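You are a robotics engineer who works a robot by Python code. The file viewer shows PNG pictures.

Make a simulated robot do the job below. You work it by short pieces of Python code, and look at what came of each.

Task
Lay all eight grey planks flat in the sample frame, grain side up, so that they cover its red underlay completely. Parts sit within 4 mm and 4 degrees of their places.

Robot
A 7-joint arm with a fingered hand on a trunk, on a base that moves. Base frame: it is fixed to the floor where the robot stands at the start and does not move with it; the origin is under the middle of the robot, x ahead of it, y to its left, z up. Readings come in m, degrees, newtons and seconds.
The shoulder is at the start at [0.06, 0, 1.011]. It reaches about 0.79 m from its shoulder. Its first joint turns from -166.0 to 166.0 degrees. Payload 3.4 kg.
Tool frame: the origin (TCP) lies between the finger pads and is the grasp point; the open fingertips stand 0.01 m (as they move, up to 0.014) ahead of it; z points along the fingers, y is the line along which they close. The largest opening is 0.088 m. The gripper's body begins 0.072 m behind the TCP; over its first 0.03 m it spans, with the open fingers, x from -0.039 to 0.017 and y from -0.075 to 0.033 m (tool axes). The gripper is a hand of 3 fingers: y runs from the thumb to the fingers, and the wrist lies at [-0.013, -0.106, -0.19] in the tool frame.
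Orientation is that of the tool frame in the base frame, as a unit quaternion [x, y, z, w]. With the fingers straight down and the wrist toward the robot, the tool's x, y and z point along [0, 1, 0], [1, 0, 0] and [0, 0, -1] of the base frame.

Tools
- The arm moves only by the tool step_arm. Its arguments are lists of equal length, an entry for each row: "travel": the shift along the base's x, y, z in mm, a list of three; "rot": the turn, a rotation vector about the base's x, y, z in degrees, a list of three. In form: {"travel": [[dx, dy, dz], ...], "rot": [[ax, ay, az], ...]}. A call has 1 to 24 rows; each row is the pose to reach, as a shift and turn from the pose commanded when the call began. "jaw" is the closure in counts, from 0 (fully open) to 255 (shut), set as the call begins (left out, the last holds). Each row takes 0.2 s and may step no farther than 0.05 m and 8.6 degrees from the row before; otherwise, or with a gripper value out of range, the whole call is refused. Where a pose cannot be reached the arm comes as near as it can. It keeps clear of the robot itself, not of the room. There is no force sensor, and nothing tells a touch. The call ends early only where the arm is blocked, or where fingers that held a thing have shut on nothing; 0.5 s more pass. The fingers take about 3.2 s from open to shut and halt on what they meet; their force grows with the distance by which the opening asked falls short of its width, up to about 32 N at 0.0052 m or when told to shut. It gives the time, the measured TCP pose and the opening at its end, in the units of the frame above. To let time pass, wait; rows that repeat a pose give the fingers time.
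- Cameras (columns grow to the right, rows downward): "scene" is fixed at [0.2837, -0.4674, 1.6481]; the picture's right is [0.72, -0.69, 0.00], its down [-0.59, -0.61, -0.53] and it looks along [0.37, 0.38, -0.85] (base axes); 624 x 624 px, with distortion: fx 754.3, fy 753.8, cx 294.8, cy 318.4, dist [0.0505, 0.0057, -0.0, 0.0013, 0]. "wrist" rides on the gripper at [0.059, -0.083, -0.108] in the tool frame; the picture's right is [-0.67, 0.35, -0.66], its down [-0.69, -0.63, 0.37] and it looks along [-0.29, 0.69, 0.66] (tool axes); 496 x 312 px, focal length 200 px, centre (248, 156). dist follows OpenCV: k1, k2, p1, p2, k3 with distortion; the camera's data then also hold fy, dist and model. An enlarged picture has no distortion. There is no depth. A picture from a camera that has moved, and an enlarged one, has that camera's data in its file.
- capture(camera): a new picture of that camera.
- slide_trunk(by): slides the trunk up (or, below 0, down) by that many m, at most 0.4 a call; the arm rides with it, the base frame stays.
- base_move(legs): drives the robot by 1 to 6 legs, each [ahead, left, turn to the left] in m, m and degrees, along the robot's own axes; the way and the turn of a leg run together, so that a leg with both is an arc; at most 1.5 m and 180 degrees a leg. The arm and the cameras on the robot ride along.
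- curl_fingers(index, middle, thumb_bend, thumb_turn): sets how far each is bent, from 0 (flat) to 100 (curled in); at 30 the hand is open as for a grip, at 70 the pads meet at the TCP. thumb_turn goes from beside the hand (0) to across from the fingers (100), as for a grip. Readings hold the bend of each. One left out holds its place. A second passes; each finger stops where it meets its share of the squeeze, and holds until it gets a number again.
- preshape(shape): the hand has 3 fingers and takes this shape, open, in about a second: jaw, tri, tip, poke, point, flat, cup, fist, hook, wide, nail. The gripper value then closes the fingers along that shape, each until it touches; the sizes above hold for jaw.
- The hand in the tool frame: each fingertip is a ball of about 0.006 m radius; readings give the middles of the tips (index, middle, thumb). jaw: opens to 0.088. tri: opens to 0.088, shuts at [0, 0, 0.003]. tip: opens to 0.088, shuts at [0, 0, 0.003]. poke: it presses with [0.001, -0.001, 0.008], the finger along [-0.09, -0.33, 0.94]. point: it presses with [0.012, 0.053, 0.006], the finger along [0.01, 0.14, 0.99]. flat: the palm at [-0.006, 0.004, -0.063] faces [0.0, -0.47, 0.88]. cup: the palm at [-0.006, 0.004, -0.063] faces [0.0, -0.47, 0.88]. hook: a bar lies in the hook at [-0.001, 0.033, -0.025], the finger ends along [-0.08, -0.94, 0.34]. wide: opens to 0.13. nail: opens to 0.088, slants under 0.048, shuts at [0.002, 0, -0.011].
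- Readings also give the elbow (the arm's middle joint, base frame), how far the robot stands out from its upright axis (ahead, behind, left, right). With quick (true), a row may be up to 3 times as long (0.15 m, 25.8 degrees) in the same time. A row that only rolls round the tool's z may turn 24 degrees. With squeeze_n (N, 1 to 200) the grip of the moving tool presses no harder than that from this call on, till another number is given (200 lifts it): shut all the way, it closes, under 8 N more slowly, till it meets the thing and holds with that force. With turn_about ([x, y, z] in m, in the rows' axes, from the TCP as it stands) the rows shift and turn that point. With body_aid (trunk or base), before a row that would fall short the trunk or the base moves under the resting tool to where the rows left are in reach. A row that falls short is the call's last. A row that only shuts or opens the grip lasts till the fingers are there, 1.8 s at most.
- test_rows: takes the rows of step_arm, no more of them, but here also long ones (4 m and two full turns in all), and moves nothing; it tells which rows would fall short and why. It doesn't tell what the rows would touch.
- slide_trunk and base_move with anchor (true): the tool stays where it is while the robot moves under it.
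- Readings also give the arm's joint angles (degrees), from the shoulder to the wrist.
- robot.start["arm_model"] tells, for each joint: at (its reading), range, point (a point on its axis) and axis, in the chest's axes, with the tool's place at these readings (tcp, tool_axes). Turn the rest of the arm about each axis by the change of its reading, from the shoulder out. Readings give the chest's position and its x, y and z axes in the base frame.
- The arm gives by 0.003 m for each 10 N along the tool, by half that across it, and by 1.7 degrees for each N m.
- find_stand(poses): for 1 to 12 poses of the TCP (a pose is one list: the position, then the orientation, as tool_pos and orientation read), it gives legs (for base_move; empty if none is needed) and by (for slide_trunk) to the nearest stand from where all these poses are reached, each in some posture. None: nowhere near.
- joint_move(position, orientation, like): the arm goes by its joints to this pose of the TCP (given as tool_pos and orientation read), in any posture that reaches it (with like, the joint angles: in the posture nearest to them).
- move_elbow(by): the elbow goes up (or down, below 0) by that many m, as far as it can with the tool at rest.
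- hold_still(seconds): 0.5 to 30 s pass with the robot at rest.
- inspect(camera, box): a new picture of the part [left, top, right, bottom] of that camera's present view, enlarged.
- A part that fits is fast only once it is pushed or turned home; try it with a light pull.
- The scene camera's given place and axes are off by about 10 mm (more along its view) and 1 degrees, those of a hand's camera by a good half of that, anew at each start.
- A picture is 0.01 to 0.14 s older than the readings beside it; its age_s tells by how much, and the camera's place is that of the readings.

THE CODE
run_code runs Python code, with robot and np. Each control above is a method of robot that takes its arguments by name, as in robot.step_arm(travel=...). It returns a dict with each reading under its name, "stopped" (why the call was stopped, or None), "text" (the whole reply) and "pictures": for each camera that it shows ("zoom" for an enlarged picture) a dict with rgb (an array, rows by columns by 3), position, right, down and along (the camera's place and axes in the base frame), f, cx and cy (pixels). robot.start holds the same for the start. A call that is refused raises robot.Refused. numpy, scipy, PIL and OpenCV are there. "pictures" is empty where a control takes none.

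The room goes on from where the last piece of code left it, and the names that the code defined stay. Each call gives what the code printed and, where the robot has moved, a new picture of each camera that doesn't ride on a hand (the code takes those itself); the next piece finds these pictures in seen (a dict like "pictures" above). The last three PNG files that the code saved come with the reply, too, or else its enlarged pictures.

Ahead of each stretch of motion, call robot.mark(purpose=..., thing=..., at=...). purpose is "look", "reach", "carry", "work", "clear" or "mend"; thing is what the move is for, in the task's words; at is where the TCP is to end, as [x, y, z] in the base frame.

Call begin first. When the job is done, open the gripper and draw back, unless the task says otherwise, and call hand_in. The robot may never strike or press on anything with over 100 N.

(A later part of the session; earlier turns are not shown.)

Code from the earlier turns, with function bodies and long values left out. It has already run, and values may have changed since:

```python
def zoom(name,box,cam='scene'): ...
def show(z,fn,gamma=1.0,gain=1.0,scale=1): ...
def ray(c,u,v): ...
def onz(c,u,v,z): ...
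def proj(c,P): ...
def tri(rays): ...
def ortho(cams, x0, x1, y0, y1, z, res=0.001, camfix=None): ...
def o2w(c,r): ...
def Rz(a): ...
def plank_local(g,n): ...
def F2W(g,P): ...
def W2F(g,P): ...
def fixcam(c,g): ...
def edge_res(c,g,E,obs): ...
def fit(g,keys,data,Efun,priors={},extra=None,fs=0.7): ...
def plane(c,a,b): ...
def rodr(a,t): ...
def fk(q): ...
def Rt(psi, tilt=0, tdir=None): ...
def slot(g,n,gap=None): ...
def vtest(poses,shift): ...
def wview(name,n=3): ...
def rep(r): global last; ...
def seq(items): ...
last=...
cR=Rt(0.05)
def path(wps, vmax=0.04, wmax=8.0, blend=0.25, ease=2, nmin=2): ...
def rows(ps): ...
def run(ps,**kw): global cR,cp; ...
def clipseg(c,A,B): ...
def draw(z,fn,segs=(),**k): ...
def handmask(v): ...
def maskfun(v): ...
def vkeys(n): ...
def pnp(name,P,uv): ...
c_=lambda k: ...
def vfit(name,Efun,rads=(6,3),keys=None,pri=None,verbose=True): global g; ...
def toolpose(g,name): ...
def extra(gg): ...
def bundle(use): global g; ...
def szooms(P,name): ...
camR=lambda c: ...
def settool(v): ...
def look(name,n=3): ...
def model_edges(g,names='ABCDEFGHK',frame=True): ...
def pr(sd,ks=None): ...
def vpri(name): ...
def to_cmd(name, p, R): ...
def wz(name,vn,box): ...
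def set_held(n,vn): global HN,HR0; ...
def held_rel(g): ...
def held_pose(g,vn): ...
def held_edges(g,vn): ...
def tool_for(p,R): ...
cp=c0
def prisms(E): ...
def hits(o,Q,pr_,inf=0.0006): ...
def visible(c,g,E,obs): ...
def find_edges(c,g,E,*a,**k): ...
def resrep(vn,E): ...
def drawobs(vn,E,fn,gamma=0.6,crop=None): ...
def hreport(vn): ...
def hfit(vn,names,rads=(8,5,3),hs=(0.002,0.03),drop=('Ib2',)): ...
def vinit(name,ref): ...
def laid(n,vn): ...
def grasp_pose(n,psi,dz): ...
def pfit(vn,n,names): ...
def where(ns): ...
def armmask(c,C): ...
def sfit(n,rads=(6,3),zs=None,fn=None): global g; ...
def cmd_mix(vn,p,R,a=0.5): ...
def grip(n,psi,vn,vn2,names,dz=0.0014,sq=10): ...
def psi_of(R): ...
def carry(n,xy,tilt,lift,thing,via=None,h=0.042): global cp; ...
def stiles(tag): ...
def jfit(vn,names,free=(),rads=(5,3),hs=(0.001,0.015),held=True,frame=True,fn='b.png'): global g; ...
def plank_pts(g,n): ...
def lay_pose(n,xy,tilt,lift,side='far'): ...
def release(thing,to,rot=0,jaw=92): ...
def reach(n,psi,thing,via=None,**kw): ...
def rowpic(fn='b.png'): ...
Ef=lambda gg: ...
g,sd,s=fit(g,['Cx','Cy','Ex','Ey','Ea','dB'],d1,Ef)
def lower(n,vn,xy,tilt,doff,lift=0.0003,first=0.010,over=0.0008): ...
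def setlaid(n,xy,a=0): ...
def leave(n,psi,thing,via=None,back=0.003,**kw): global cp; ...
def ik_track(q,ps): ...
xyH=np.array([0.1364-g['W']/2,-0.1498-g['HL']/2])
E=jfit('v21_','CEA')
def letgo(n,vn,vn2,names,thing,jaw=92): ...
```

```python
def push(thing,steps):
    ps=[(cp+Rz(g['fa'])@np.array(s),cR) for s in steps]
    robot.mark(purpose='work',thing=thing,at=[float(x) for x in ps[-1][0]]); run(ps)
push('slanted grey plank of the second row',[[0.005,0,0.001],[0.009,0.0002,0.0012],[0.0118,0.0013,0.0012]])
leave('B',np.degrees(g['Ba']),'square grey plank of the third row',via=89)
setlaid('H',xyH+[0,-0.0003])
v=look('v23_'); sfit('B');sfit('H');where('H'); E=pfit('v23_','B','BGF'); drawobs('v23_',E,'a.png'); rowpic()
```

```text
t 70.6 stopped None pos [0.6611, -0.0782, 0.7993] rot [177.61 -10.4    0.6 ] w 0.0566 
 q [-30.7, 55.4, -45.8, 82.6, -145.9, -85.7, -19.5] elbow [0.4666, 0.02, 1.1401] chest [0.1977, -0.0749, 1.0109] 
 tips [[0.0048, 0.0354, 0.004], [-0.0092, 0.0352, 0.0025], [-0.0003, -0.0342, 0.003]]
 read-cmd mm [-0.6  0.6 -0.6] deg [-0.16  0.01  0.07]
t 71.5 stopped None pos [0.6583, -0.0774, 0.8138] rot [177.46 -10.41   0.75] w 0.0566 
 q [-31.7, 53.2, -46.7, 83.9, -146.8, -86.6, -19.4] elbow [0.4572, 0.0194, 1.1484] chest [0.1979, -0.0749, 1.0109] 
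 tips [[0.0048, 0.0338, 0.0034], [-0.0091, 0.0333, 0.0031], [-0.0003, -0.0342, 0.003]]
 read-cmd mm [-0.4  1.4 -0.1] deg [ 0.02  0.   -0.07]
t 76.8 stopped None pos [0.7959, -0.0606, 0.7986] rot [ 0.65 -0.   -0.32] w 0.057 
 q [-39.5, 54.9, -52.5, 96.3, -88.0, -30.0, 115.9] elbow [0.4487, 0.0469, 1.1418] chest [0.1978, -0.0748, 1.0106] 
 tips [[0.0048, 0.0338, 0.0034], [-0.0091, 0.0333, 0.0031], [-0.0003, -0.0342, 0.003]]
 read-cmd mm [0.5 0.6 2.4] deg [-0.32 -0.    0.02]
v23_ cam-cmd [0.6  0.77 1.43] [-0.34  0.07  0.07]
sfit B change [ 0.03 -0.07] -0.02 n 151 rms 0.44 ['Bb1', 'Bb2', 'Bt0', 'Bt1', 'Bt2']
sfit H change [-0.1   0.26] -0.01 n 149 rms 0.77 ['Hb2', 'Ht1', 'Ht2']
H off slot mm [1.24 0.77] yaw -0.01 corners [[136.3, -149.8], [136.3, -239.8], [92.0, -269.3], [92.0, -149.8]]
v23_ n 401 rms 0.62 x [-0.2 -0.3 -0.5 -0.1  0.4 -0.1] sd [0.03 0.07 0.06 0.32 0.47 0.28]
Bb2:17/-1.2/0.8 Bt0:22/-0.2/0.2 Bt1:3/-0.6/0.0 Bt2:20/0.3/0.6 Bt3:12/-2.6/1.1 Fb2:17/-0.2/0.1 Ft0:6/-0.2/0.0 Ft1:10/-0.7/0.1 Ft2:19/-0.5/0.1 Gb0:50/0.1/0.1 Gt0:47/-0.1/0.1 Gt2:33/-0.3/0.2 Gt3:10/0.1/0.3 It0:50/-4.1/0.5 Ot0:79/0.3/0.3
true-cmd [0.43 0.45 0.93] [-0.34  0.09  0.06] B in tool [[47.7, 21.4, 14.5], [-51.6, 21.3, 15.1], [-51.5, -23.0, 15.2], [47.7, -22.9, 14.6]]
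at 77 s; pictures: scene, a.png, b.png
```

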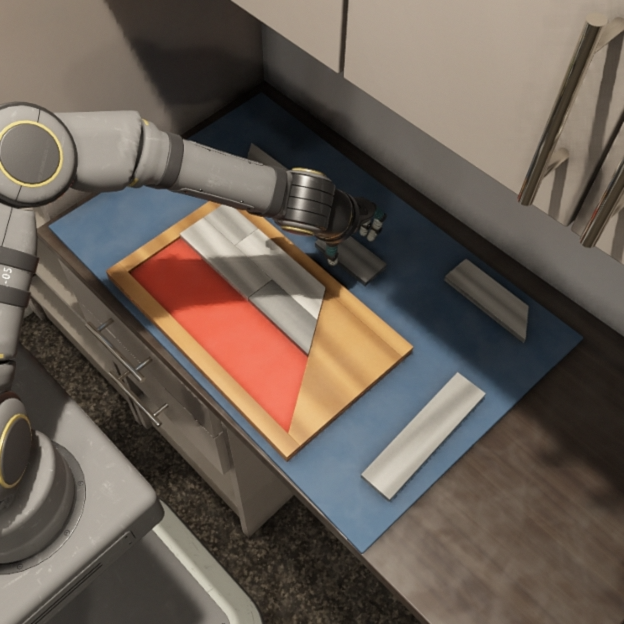

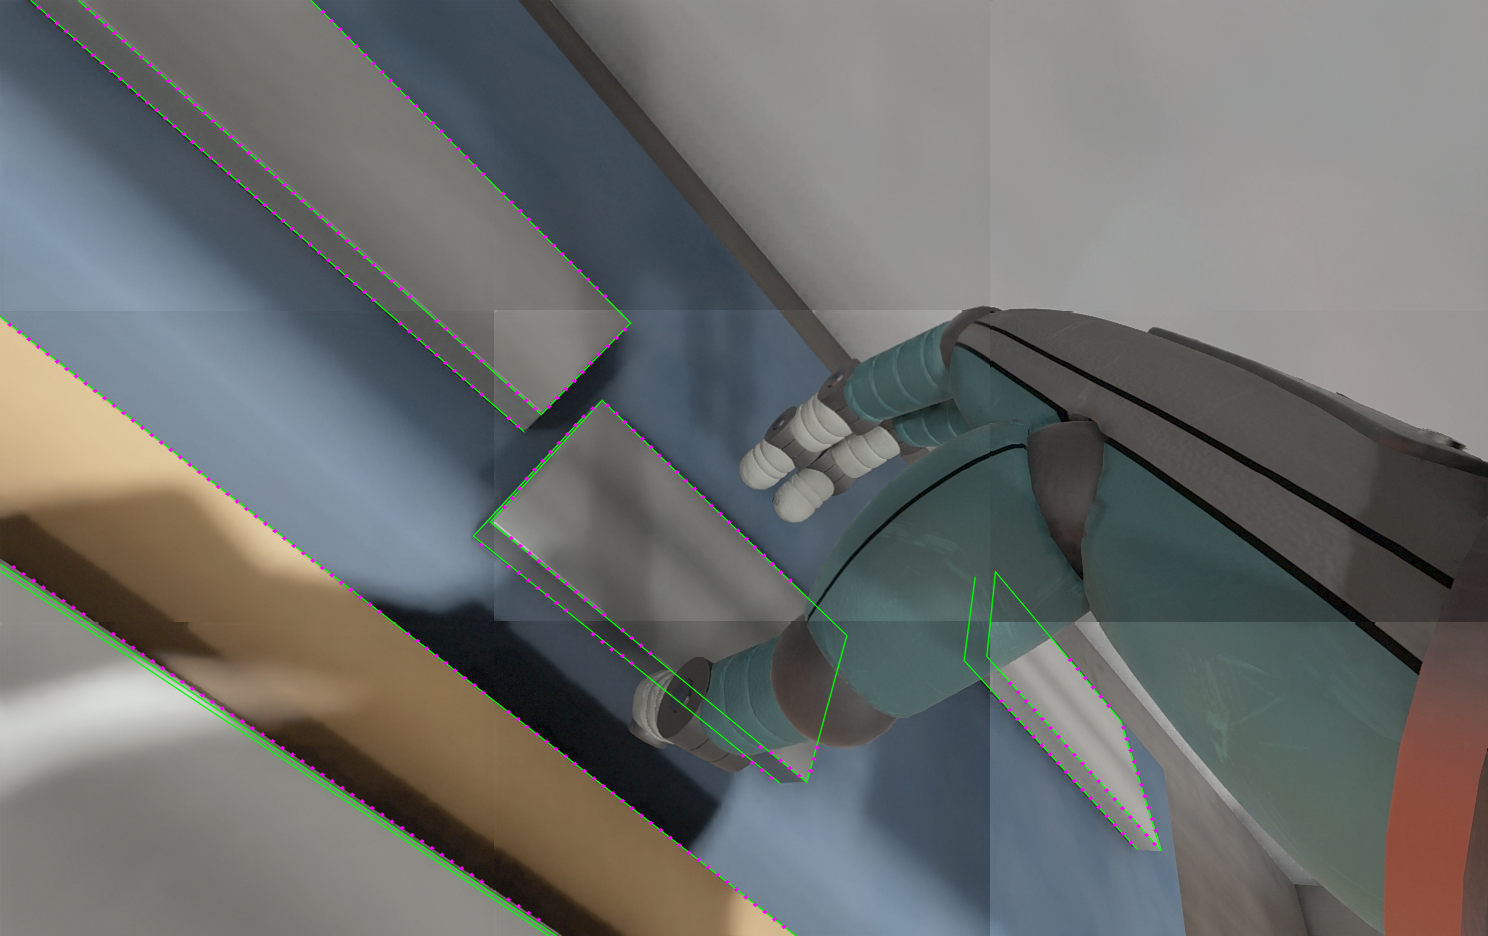

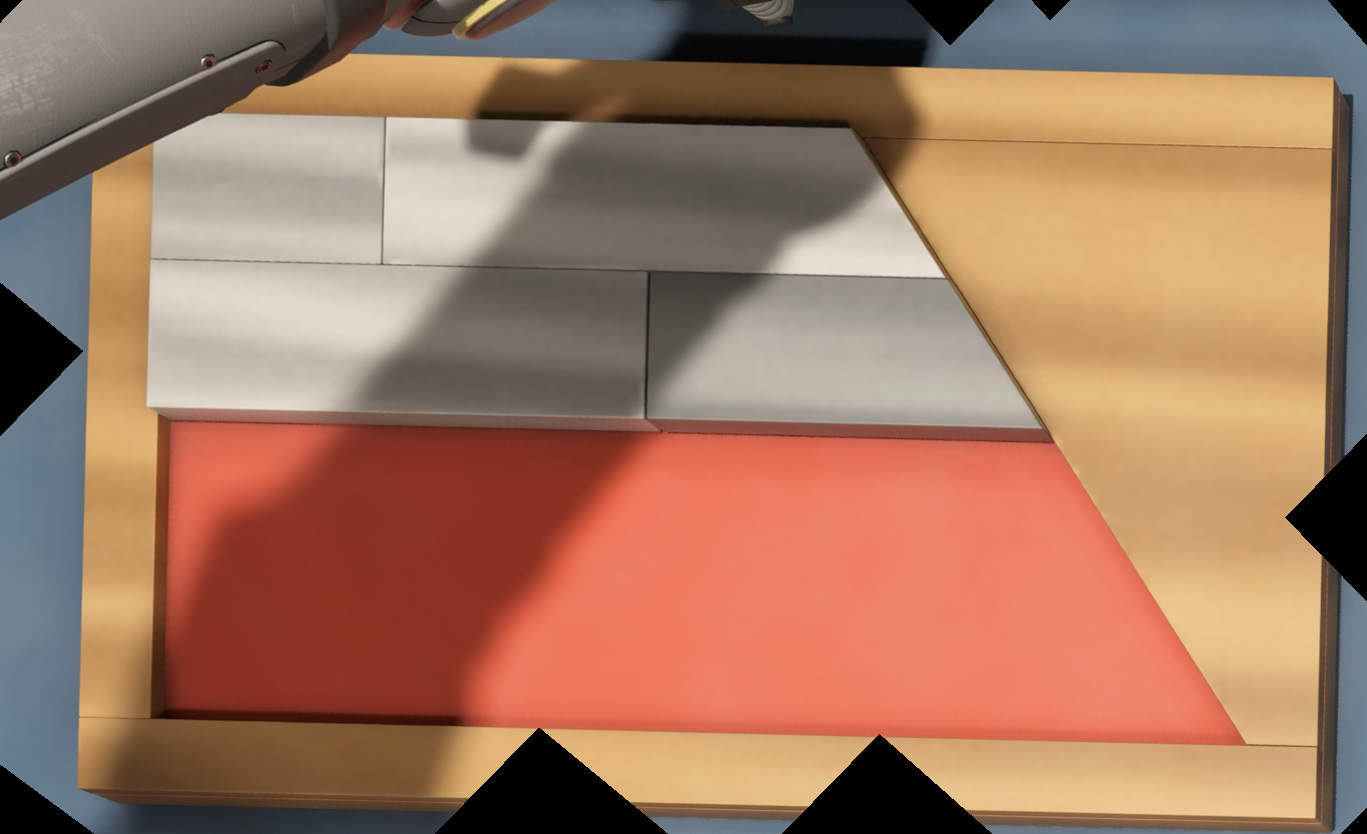

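```python
setlaid('H',xyH+[0,-0.0004])
xyB=np.array([0.0921-g['W']/2,-0.0003-g['BL']/2])
b=F2W(g,[xyB[0]-0.006,xyB[1],0.027]); a=np.array([g['Gx'],g['Gy'],0.784]); b2=F2W(g,slot(g,'G'))
ps=[(cp-[0,0,0.012],cR),(cp+[0,0,0.03],cR),((cp+b)/2+[0,0,0.03],Rt(0,5)),(b+[0,0,0.025],Rt(-1.4,10.5)),(b,Rt(-1.4,10.5)),(b+[0,0,0.025],Rt(-1.4,10.5)),(a+[0,0,0.04],Rt(1.5)),(a,Rt(1.5))]+[(a+(b2-a)*t+[0,0,0.04],Rt(1.5+177*t,11*max(0,2*t-1))) for t in np.linspace(0,1,14)]+[(b2+[0,0,0.005],Rt(179,11))]
t=robot.test_rows(**rows(ps))['text'];print(t)
if t.startswith('every'):
    grip('B',np.degrees(g['Ba']),'v23_','v24_','BGFE',dz=0.0016)
    assert 0.033<last['width']<0.047 and g['h2']<0.003
    carry('B',xyB+[-0.003,-0.002],10.5,0.008,'square grey plank of the third row',h=0.038)
    v=look('v25_'); hfit('v25_','CEAHG',rads=(12,7,4)); E=jfit('v25_','CEAH'); drawobs('v25_',E,'a.png')
```

```text
every row is in reach
fingertips at the last pose, as now bent (base frame): [[0.577, -0.07, 0.789], [0.577, -0.056, 0.789], [0.644, -0.066, 0.802]]
t 77.9 stopped None pos [0.7963, -0.0612, 0.7839] rot [0.81 0.08 0.24] w 0.057 
 q [-37.8, 56.1, -50.6, 96.0, -84.6, -29.6, 112.7] elbow [0.4531, 0.0445, 1.1392] chest [0.1979, -0.0749, 1.0106] 
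 tips [[0.0048, 0.0338, 0.0034], [-0.0091, 0.0333, 0.0031], [-0.0003, -0.0342, 0.003]]
 read-cmd mm [1.1 0.3 0.5] deg [0.   0.15 0.24]
t 79.3 stopped None pos [0.7963, -0.0612, 0.7838] rot [ 0.81 -0.08  0.41] w 0.0388 
 q [-37.8, 56.1, -50.6, 96.0, -84.6, -29.6, 112.7] elbow [0.4531, 0.0445, 1.1392] chest [0.1979, -0.0749, 1.0106] 
 tips [[0.0048, 0.0245, 0.0035], [-0.009, 0.025, 0.0044], [-0.0003, -0.0262, 0.0023]]
 read-cmd mm [1.1 0.3 0.4] deg [ 0.17 -0.01  0.24]
v24_ cam-cmd [ 1.24 -0.06 -0.23] [ 0.12 -0.03  0.23]
v24_ n 388 rms 0.46 x [ -0.5  -0.2   0.1  -0.5   0.5   0.2 794.5 -62.3   6.5] sd [0.02 0.08 0.05 0.32 0.46 0.29 0.05 0.12 1.34]
Bb2:23/-0.3/1.2 Bt0:12/0.0/0.2 Bt1:3/-2.0/0.1 Bt2:22/0.2/0.2 Bt3:13/0.0/1.1 Et0:53/-0.4/0.3 Fb2:20/0.0/0.0 Ft1:5/-0.7/0.1 Ft2:21/-0.3/0.1 Gb0:48/0.1/0.1 Gt0:43/0.0/0.2 Gt2:30/-0.7/0.2 Gt3:8/0.3/0.3 Ot0:81/0.8/0.4
B in tool [[49.0, 21.1, 1.3], [-50.3, 20.3, 0.7], [-50.0, -24.0, 0.6], [49.3, -23.2, 1.2]] true-cmd [ 0.7  -0.31 -0.14]
t 82.8 stopped None pos [0.6112, 0.0764, 0.8071] rot [ -0.82 -10.71  -0.08] w 0.038 
 q [-104.4, 50.4, -72.0, 141.3, -30.8, -17.8, 89.0] elbow [0.2369, 0.1334, 1.1692] chest [0.1956, -0.0728, 1.01] 
 tips [[0.0048, 0.0245, 0.0035], [-0.009, 0.025, 0.0044], [-0.0003, -0.0262, 0.0023]]
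 read-cmd mm [ 0.4  0.6 -0.2] deg [-0.17 -0.14  0.09]
v25_ cam-cmd [0.04 0.2  1.02] [-0.21 -0.05  0.18]
v25_ n 421 rms 0.63 x [ 0.2 -0.6 -0.8  0.4 -0.6 -0.1 -0.3 -2.2  0.4 11.9 -2.3  0.8] sd [0.03 0.02 0.06 0.29 0.34 0.29 0.07 0.13 0.19 4.27 4.4  2.65]
At2:1/0.1/0.0 At3:6/0.3/0.2 Bb2:21/-0.4/0.7 Bt0:12/-0.3/0.3 Bt1:3/-0.0/0.2 Bt2:23/0.4/1.1 Bt3:13/-0.2/1.2 Ct0:12/-0.2/0.1 Ct3:2/0.0/0.1 Et1:6/-0.4/0.1 Gb0:20/-0.2/0.1 Gb1:5/-2.6/0.8 Gt0:19/-0.5/0.2 Gt1:5/-0.3/0.4 Gt2:25/-0.0/0.1 Hb2:18/-2.6/0.1 Ht1:13/-0.2/0.1 Ht2:19/-0.1/0.1 Ib1:2/0.4/0.0 It1:2/0.9/0.0 It2:32/0.5/0.2 It3:31/-0.0/0.5 Ot0:26/-0.2/0.1 Ot1:15/-1.8/1.3 Ot2:19/-1.3/1.9 Ot3:59/-0.1/0.1
held: centre-slot [-3.76 -1.76 13.97] yaw,pitch(y),roll(x) [ 0.16 -9.9  -0.32] 
 bottom corners [[87.5, -2.5, 17.7], [87.7, -101.8, 18.2], [44.1, -101.9, 10.6], [43.9, -2.6, 10.0]]
 tips [[90.9, -46.8, 25.5], [91.7, -60.6, 24.7], [40.9, -52.4, 17.3]] true-cmd [ 0.24 -0.44  0.18] [-0.19 -0.08  0.17]
rms 0.45 frame change [np.float64(-0.03), np.float64(-0.03), np.float64(0.04)]
At2:1/-0.2/0.0 At3:6/0.4/0.2 Bb2:22/-0.4/0.6 Bt0:12/-0.3/0.3 Bt1:3/-0.6/0.1 Bt2:23/0.1/0.5 Bt3:13/-1.9/1.4 Ct0:12/-0.1/0.1 Ct3:2/-0.0/0.1 Et1:6/-0.4/0.1 Hb2:2/-2.2/0.0 Ht1:13/-0.1/0.1 Ht2:19/-0.2/0.1 Ib1:2/0.4/0.0 It1:3/0.9/0.0 It2:32/0.4/0.2 It3:32/-0.1/0.3 Ot0:26/0.1/0.1 Ot1:12/-1.2/1.0 Ot2:18/-1.4/0.9 Ot3:60/-0.0/0.1
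Ab2:19/-2.1/1.2 At2:20/-0.1/0.1 At3:9/1.1/1.5 Bb1:19/-0.8/0.3 Bt0:24/-0.1/0.9 Bt1:22/0.2/0.2 Bt2:31/-0.0/0.8 Ct0:24/0.1/0.0 Ct3:13/0.6/0.1 Et0:60/0.0/0.1 Et1:32/-0.0/0.2 Hb2:36/-2.3/0.0 Ht1:18/1.7/1.6 Ht2:65/-0.1/0.2 It1:92/-0.0/0.2 It2:105/-0.3/0.4 Ot0:143/0.0/0.1 Ot1:80/-0.1/0.3 Ot2:86/0.1/0.4 Ot3:25/0.1/0.1
held: centre-slot [-3.47 -2.11 13.63] yaw,pitch(y),roll(x) [ 0.37 -9.96 -0.13] 
 bottom corners [[87.6, -2.7, 17.5], [88.2, -102.0, 17.7], [44.6, -102.3, 10.1], [44.0, -3.0, 9.8]]
 tips [[90.9, -46.8, 25.5], [91.7, -60.6, 24.7], [40.9, -52.4, 17.3]] true-cmd [ 0.22 -0.46  0.14] [-0.2  -0.05  0.17]
at 83 s; pictures: scene, b.png, a.png
```

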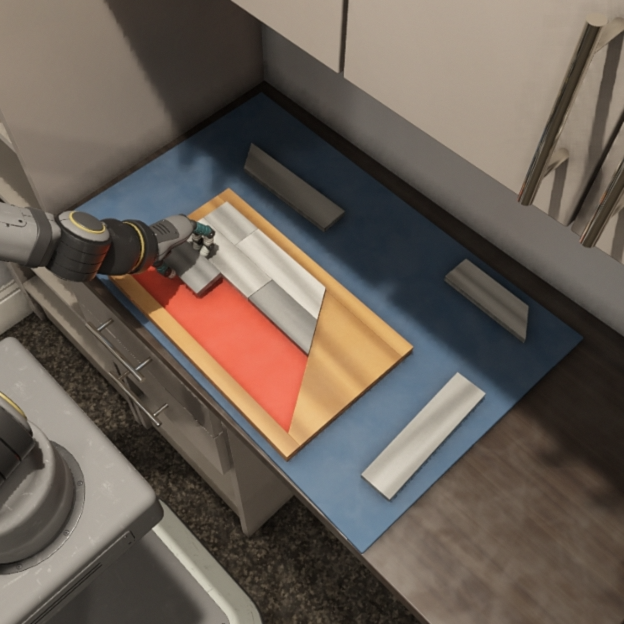

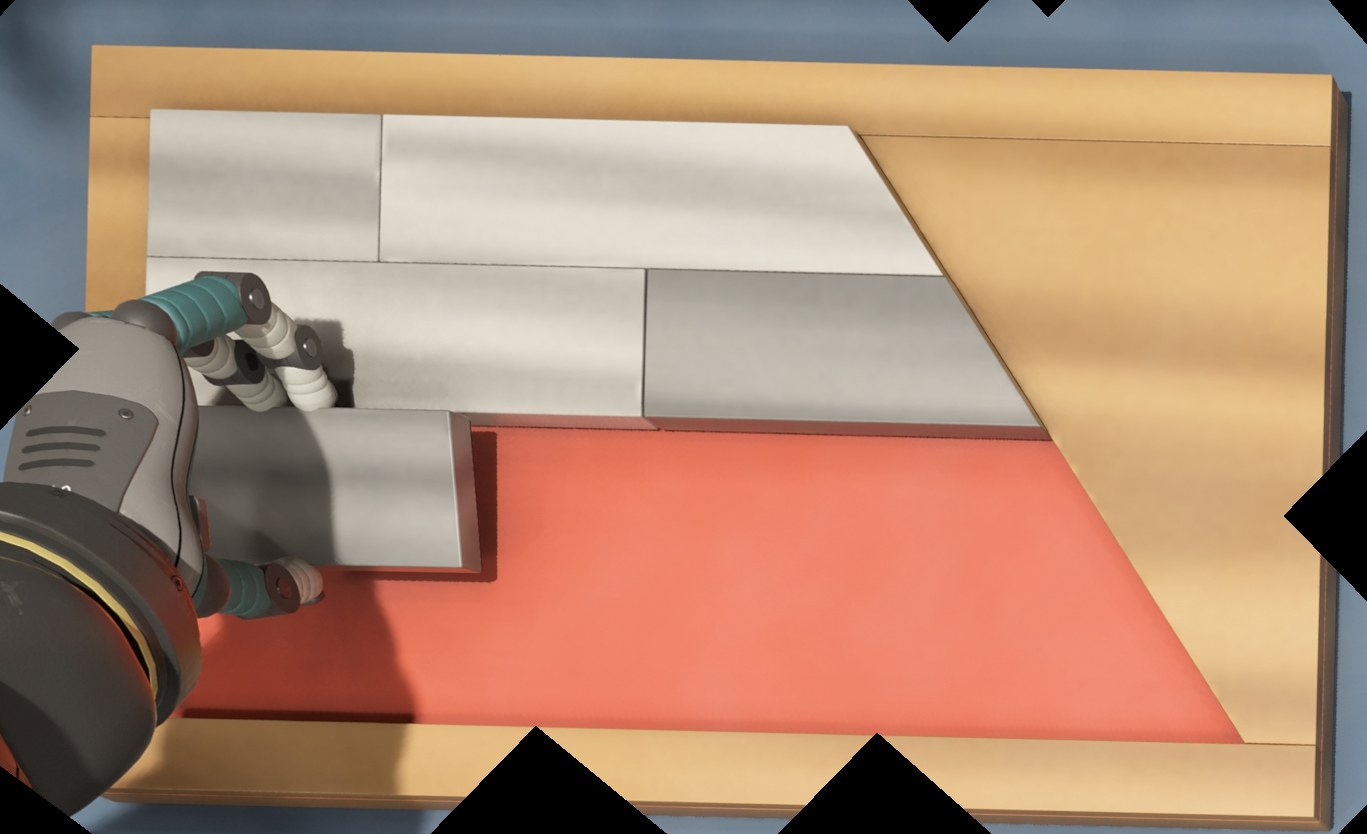

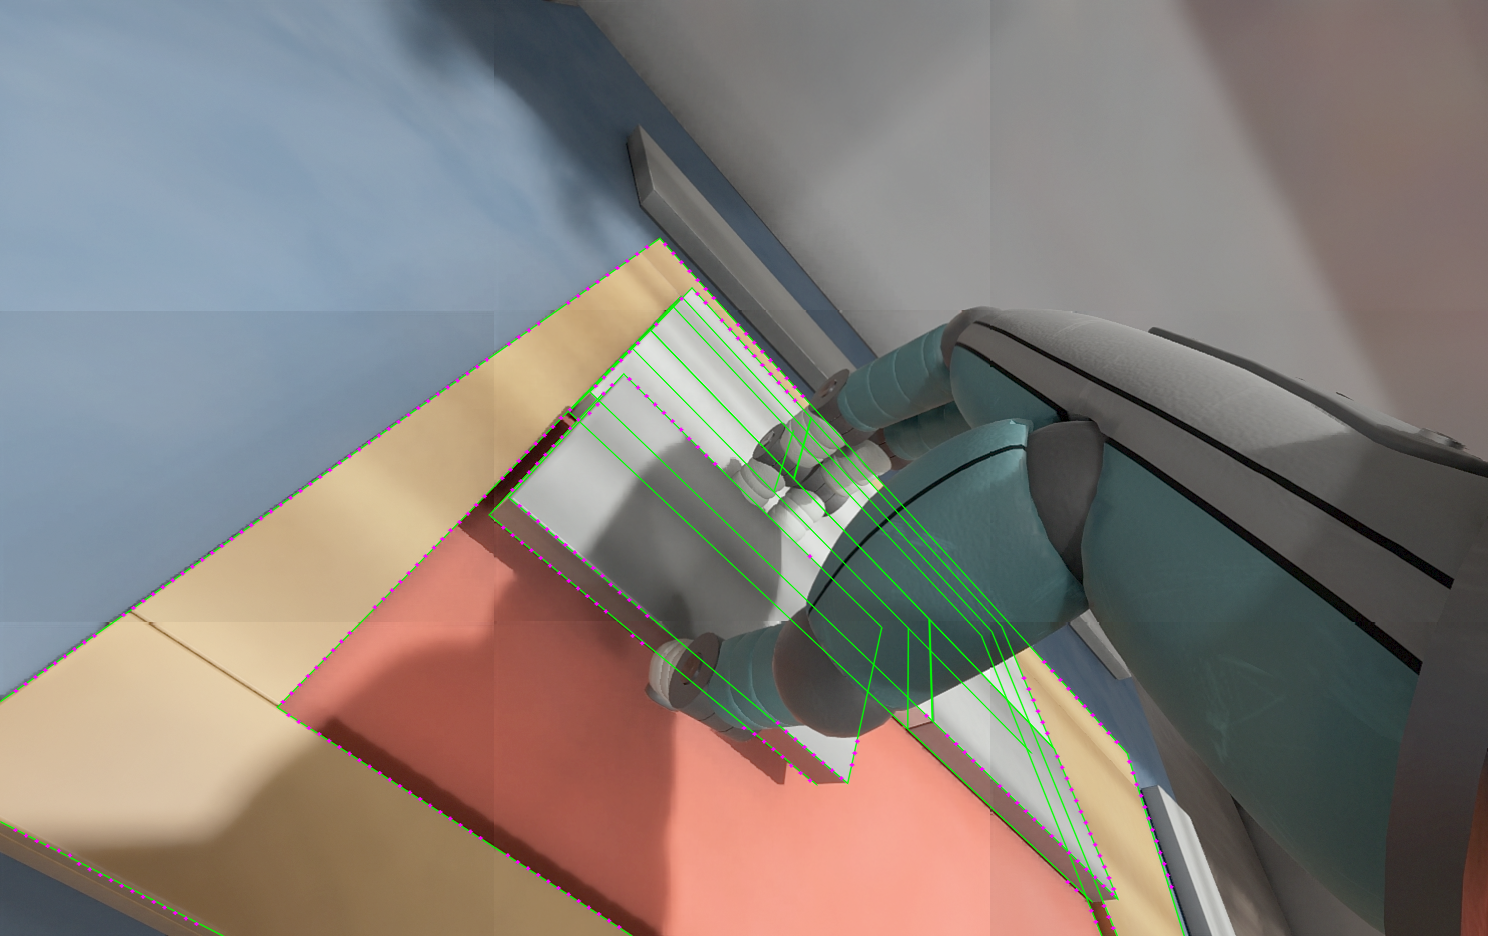

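```python
lower('B','v25_',xyB+[-0.0012,0.0001],11,[-0.002,-0.0018],first=None,over=0.0003,lift=0.0005)
v=look('v26_'); vinit('v26_','v25_'); hfit('v26_','CEAHG',hs=(0.0005,0.02)); E=jfit('v26_','CEAH')
def hcorners(vn):
    p,R=held_pose(g,vn); return W2F(g,(plank_local(g,HN)-[0,0,g['T']])@R.T+p)-[0,0,g['hU']]
P=hcorners('v26_')
if P[:2,0].max()<0.0915 and P[[0,3],1].max()<0.0002 and P[2:,2].max()<0.004:
    tp=letgo('B','v26_','v27_','CEAH','square grey plank of the third row')
```

```text
t 83.9 stopped None pos [0.6134, 0.0791, 0.8001] rot [ -1.3  -11.7    0.03] w 0.0379 
 q [-104.2, 53.9, -70.3, 140.6, -27.5, -18.9, 89.8] elbow [0.2357, 0.142, 1.1567] chest [0.1955, -0.073, 1.01] 
 tips [[0.0048, 0.0245, 0.0035], [-0.009, 0.025, 0.0044], [-0.0012, -0.0268, 0.0023]]
 read-cmd mm [0.2 0.8 0.2] deg [-0.01 -0.06 -0.09]
v26_ cam-cmd [ 0.01  1.38 -0.41] [-0.09  0.01  0.03]
v26_ n 388 rms 0.48 x [ -0.   -0.9   0.8   0.5  -1.3  -0.1  -0.7  -2.    0.6  11.6   0.1 -10.1] sd [0.03 0.02 0.06 0.26 0.33 0.3  0.06 0.08 0.13 3.66 4.15 2.5 ]
Ab2:1/-0.4/0.0 At2:2/-0.1/0.0 At3:4/1.3/0.3 Bb2:21/-0.2/0.6 Bt0:11/-0.4/0.3 Bt1:3/-0.9/0.0 Bt2:22/0.1/0.5 Bt3:13/-0.1/0.8 Ct0:12/0.0/0.1 Ct3:2/0.6/0.0 Et1:7/-0.4/0.1 Gb0:19/-0.3/0.1 Gb1:5/-0.4/0.1 Gt0:19/-0.8/0.3 Gt1:5/-0.4/0.4 Gt2:25/0.0/0.1 Hb2:2/-2.4/0.0 Ht1:13/-0.2/0.1 Ht2:19/-0.2/0.1 Ib1:2/0.4/0.0 It1:2/0.9/0.0 It2:29/0.2/0.1 It3:21/-0.2/0.3 Ot0:26/0.0/0.1 Ot1:15/-0.2/0.1 Ot2:14/-0.9/0.9 Ot3:62/-0.0/0.1
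held: centre-slot [-1.37  1.31  6.55] yaw,pitch(y),roll(x) [  0.32 -10.97  -0.11] 
 bottom corners [[89.8, 0.7, 10.8], [90.4, -98.6, 11.0], [46.9, -98.8, 2.6], [46.3, 0.4, 2.4]]
 tips [[93.1, -43.5, 18.8], [93.8, -57.3, 17.9], [42.6, -49.7, 9.5]] true-cmd [0.01 0.45 0.39] [-0.06 -0.07  0.02]
rms 0.44 frame change [np.float64(0.01), np.float64(0.0), np.float64(-0.04)]
Ab2:1/-0.3/0.0 At2:2/-0.3/0.0 At3:4/1.0/0.2 Bb2:21/-0.3/0.7 Bt0:11/-0.4/0.4 Bt1:3/-0.8/0.1 Bt2:22/0.1/0.6 Bt3:13/-2.2/1.4 Ct0:12/0.5/0.1 Ct3:3/0.3/0.1 Et1:7/-0.4/0.1 Hb2:3/-2.4/0.0 Ht1:13/-0.2/0.1 Ht2:19/-0.3/0.1 Ib1:2/0.5/0.1 It1:2/0.8/0.0 It2:29/0.3/0.2 It3:21/-0.5/0.3 Ot0:26/0.5/0.3 Ot1:15/0.0/0.2 Ot2:14/-0.6/0.6 Ot3:61/0.0/0.1
Ab2:19/-0.1/1.2 At2:20/-0.1/0.1 At3:9/1.1/1.0 Bb1:18/-0.7/0.2 Bt0:24/-0.1/1.1 Bt1:22/0.2/0.2 Bt2:32/-0.0/0.6 Ct0:24/0.1/0.0 Ct3:13/0.6/0.1 Et0:60/0.0/0.1 Et1:32/-0.0/0.2 Hb2:37/-2.3/0.0 Ht1:18/1.7/1.6 Ht2:65/-0.1/0.2 It1:92/-0.0/0.2 It2:104/-0.3/0.3 Ot0:143/0.0/0.1 Ot1:80/-0.1/0.3 Ot2:85/0.1/0.4 Ot3:26/0.1/0.4
held: centre-slot [-1.1   0.93  6.2 ] yaw,pitch(y),roll(x) [  0.45 -11.06  -0.03] 
 bottom corners [[90.0, 0.4, 10.6], [90.8, -98.9, 10.7], [47.3, -99.3, 2.2], [46.5, 0.0, 2.1]]
 tips [[93.1, -43.5, 18.6], [93.8, -57.3, 17.8], [42.7, -49.6, 9.4]] true-cmd [0.07 0.48 0.27] [-0.09 -0.03  0.03]
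at 84 s; pictures: scene, b.png
```

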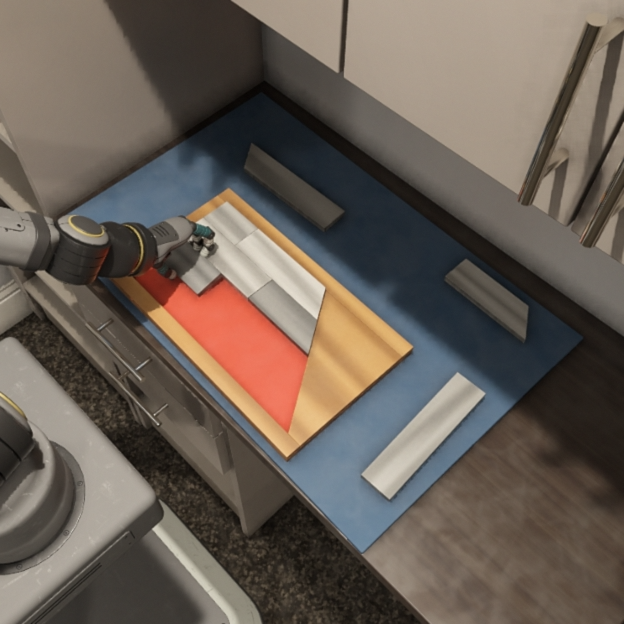

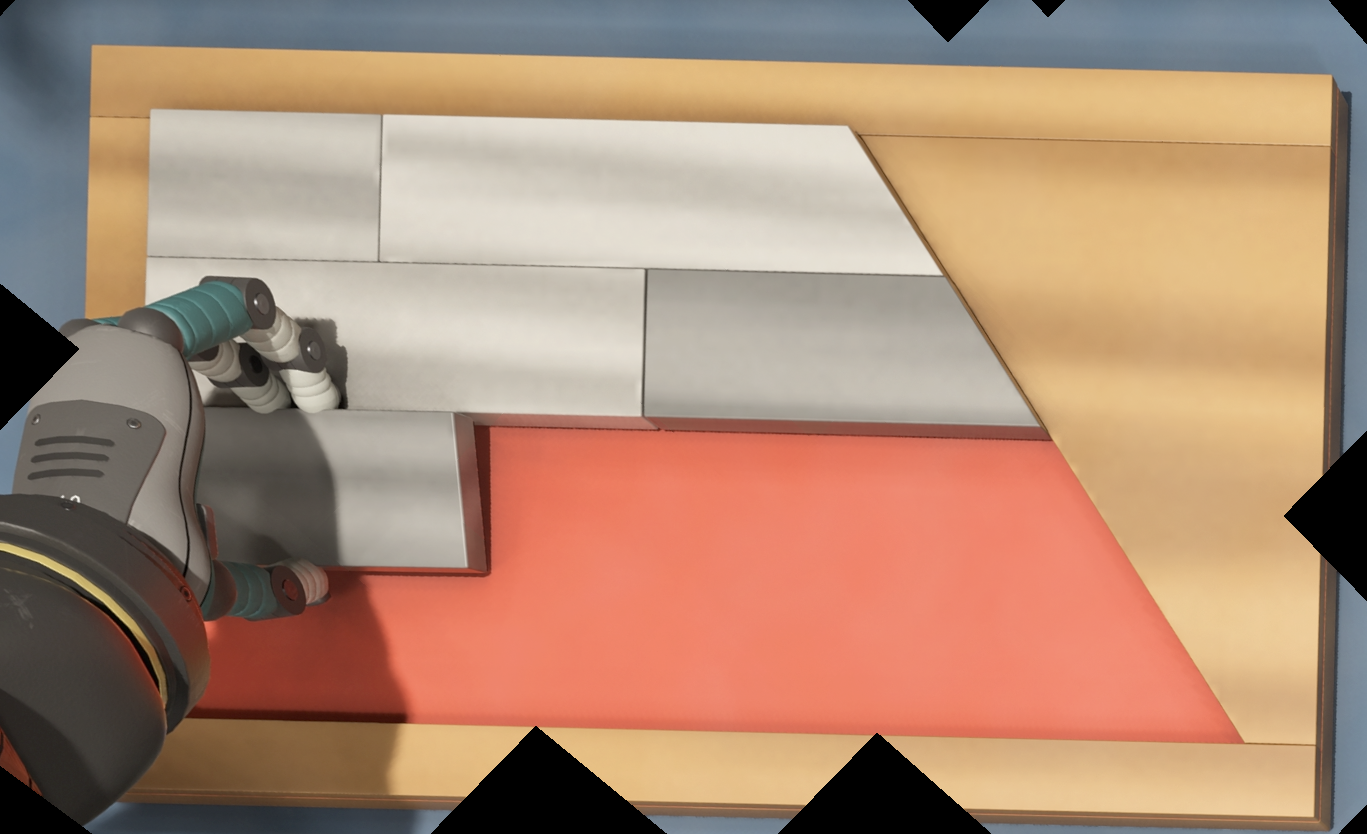

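```python
tp=letgo('B','v26_','v27_','CEAH','square grey plank of the third row')
```

```text
t 85.9 stopped None pos [0.612, 0.078, 0.7998] rot [ -1.28 -11.7    0.19] w 0.0563 
 q [-104.0, 54.0, -70.3, 140.6, -27.4, -19.3, 89.7] elbow [0.2353, 0.1447, 1.1539] chest [0.1955, -0.0727, 1.01] 
 tips [[0.0049, 0.0348, 0.0036], [-0.0083, 0.0339, 0.0041], [-0.0007, -0.0346, 0.0025]]
 read-cmd mm [-1.2 -0.3 -0.1] deg [ 0.15 -0.06 -0.07]
v27_ cam-cmd [ 1.23  0.61 -0.6 ] [ 0.03 -0.02  0.1 ]
rms 0.46 frame change [np.float64(-0.0), np.float64(0.01), np.float64(0.01)]
Ab2:2/-0.4/0.0 At2:2/-0.4/0.0 At3:6/1.0/0.2 Bb2:19/-0.5/0.7 Bt0:22/-1.6/0.3 Bt1:2/-0.3/0.1 Bt2:24/0.2/0.6 Bt3:11/-1.8/0.9 Ct0:11/0.5/0.1 Ct3:3/0.3/0.4 Et1:7/-0.4/0.1 Hb2:3/-2.5/0.0 Ht1:13/-0.1/0.1 Ht2:20/-0.4/0.1 Ib1:2/0.6/0.0 It1:2/1.0/0.1 It2:30/0.4/0.2 It3:22/-0.5/0.3 Ot0:27/0.4/0.3 Ot1:15/0.1/0.2 Ot2:12/-0.8/0.5 Ot3:63/0.0/0.1
Ab2:16/-0.9/1.2 At2:50/-0.1/0.1 At3:8/0.7/1.3 Bb1:17/-2.3/1.0 Bb2:36/-1.8/1.0 Bt0:19/0.3/0.1 Bt1:20/-0.0/0.3 Bt2:35/0.4/0.2 Ct0:24/0.1/0.0 Ct3:13/0.6/0.1 Et0:60/0.0/0.1 Et1:32/0.1/0.2 Hb2:38/-2.3/0.0 Ht1:18/2.0/1.1 Ht2:65/-0.1/0.2 It1:92/-0.0/0.2 It2:104/-0.3/0.4 Ot0:143/0.0/0.1 Ot1:80/-0.0/0.3 Ot2:85/0.2/0.4 Ot3:26/0.1/0.4
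B off slot mm [1.06 0.68] yaw 0.0 corners [[91.1, -0.1], [91.1, -99.3], [46.8, -99.3], [46.8, -0.1]]
[[103.8455 -43.7148  20.0739]
 [103.1375 -56.915   19.3288]
 [ 35.6925 -49.615    7.063 ]]
at 86 s; pictures: scene, b.png, a.png
```

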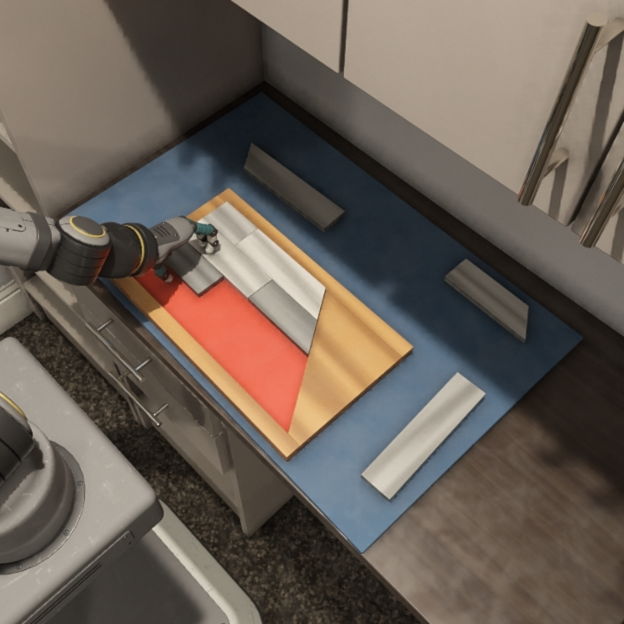

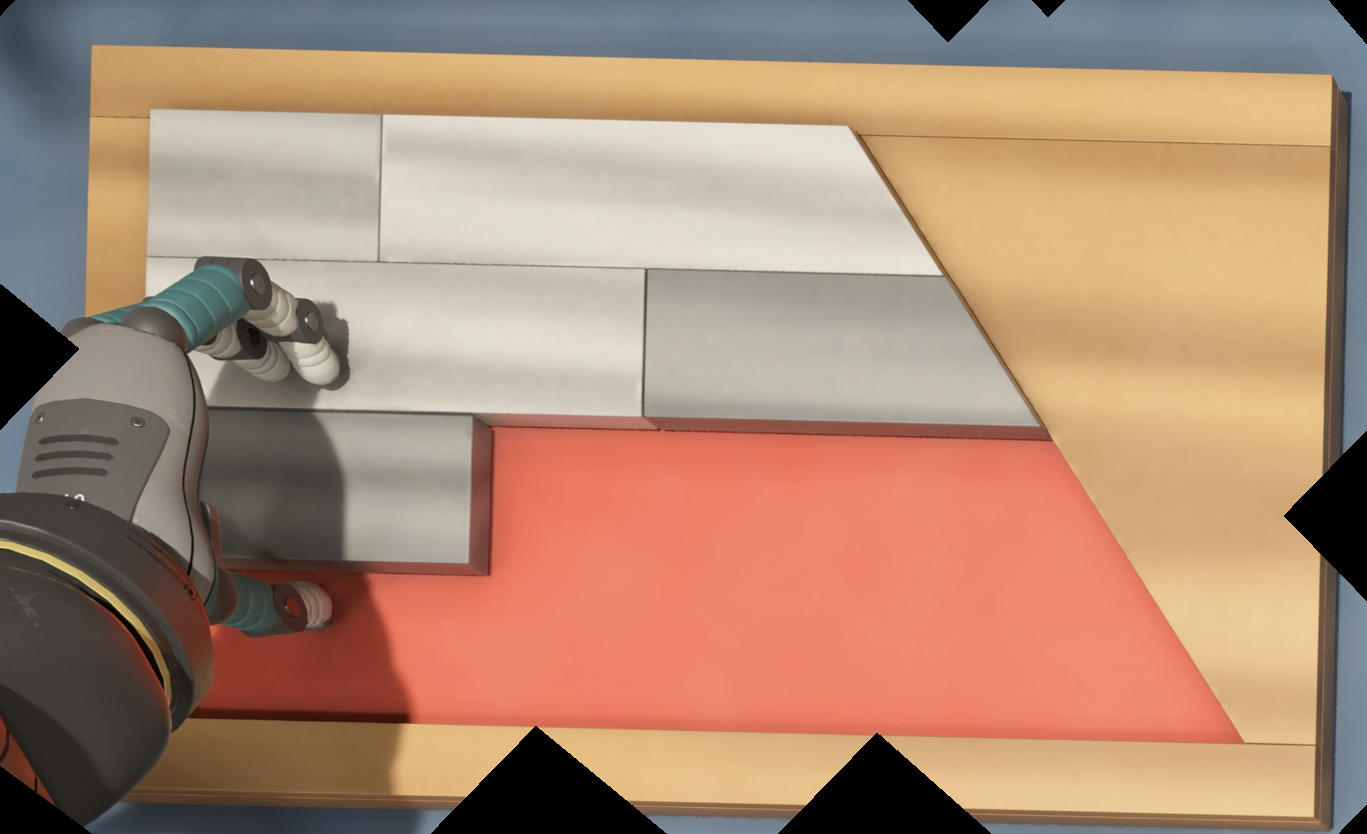

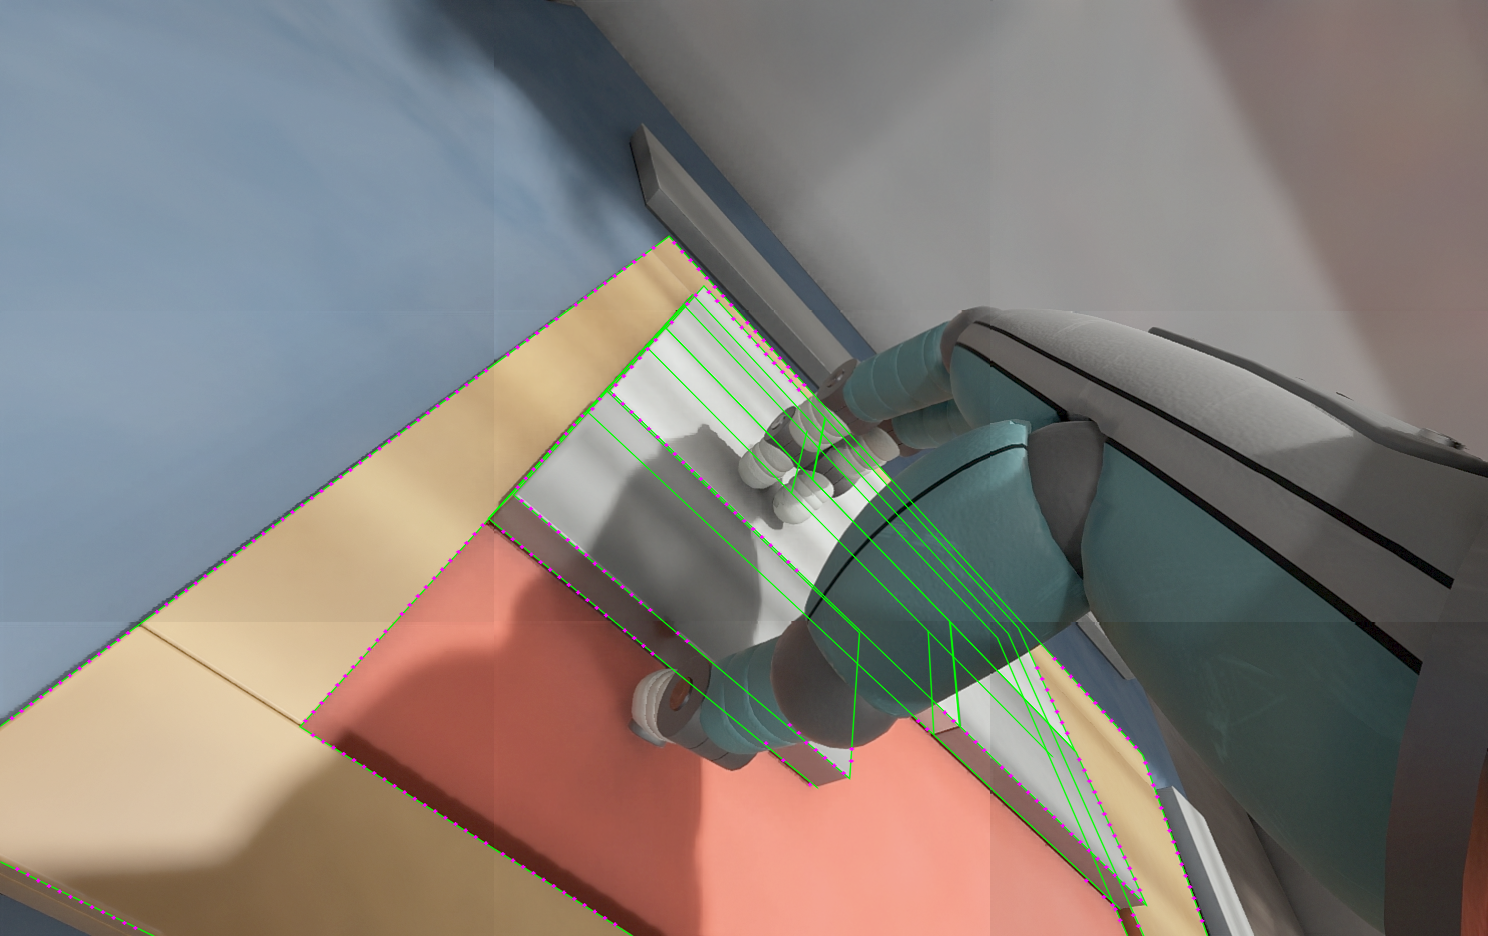

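```python
push('square grey plank of the third row',[[0.0045,0,0.0012],[0.0070,0,0.0012]])
leave('G',np.degrees(g['Ga'])+180,'slanted grey plank of the third row')
setlaid('B',xyB)
v=look('v28_'); sfit('G');sfit('B');where('B'); E=pfit('v28_','G','GCE'); drawobs('v28_',E,'a.png'); rowpic()
b2=F2W(g,slot(g,'G'))
ps=[(cp-[0,0,0.012],cR)]+[(cp+(b2-cp)*t+[0,0,0.03],Rt(1.5+177*t,11*max(0,2*t-1))) for t in np.linspace(0,1,21)]+[(b2+[0,0,0.005],Rt(179,11))]
print(robot.test_rows(**rows(ps))['text'])
```

```text
t 86.6 stopped None pos [0.62, 0.0782, 0.8002] rot [ -1.28 -11.7    0.19] w 0.0566 
 q [-102.2, 53.6, -70.1, 139.6, -28.3, -19.3, 89.3] elbow [0.242, 0.1402, 1.1546] chest [0.1956, -0.0728, 1.01] 
 tips [[0.0049, 0.0348, 0.0036], [-0.0083, 0.0339, 0.0041], [-0.0007, -0.0346, 0.0025]]
 read-cmd mm [-0.2  0.1 -0.9] deg [ 0.15 -0.06 -0.07]
t 89.4 stopped None pos [0.8214, 0.0892, 0.7946] rot [ 1.46  0.08 -0.24] w 0.0566 
 q [-12.5, 49.4, 7.5, 79.8, -45.3, 20.2, 52.8] elbow [0.469, -0.0211, 1.1521] chest [0.1969, -0.0737, 1.0116] 
 tips [[0.0049, 0.0348, 0.0036], [-0.0083, 0.0339, 0.0041], [-0.0007, -0.0346, 0.0025]]
 read-cmd mm [ 0.7  0.1 -1.6] deg [-0.24  0.08  0.01]
v28_ cam-cmd [ 0.69 -0.81 -1.86] [-0.14  0.12  0.06]
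sfit G change [0.   0.12] 0.01 n 332 rms 0.32 ['Gb0', 'Gb3', 'Gt0', 'Gt1', 'Gt2', 'Gt3']
sfit B change [-0.44  0.05] 0.11 n 158 rms 0.45 ['Bb1', 'Bb2', 'Bt1', 'Bt2', 'Bt3']
B off slot mm [1.62 0.48] yaw 0.11 corners [[91.6, -0.2], [91.7, -99.5], [47.4, -99.6], [47.3, -0.3]]
v28_ n 213 rms 0.45 x [ 0.3 -0.5  0.5  0.2 -0.2  1.6] sd [0.02 0.03 0.06 0.42 0.49 0.32]
Gb0:42/-0.2/0.3 Gt0:43/-0.1/0.2 Gt1:16/0.9/0.8 Gt2:42/0.0/0.1 Gt3:12/-0.6/0.1 Ot0:31/-0.1/0.2 Ot3:21/-0.2/0.1
true-cmd [ 1.02 -1.36 -1.39] [-0.13  0.12  0.15] G in tool [[-92.1, -23.7, 12.8], [77.5, -23.3, 12.4], [106.9, 21.0, 12.2], [-92.2, 20.6, 12.7]]
every row is in reach
fingertips at the last pose, as now bent (base frame): [[0.577, -0.07, 0.788], [0.577, -0.056, 0.788], [0.645, -0.066, 0.802]]
at 89 s; pictures: scene, a.png, b.png
```

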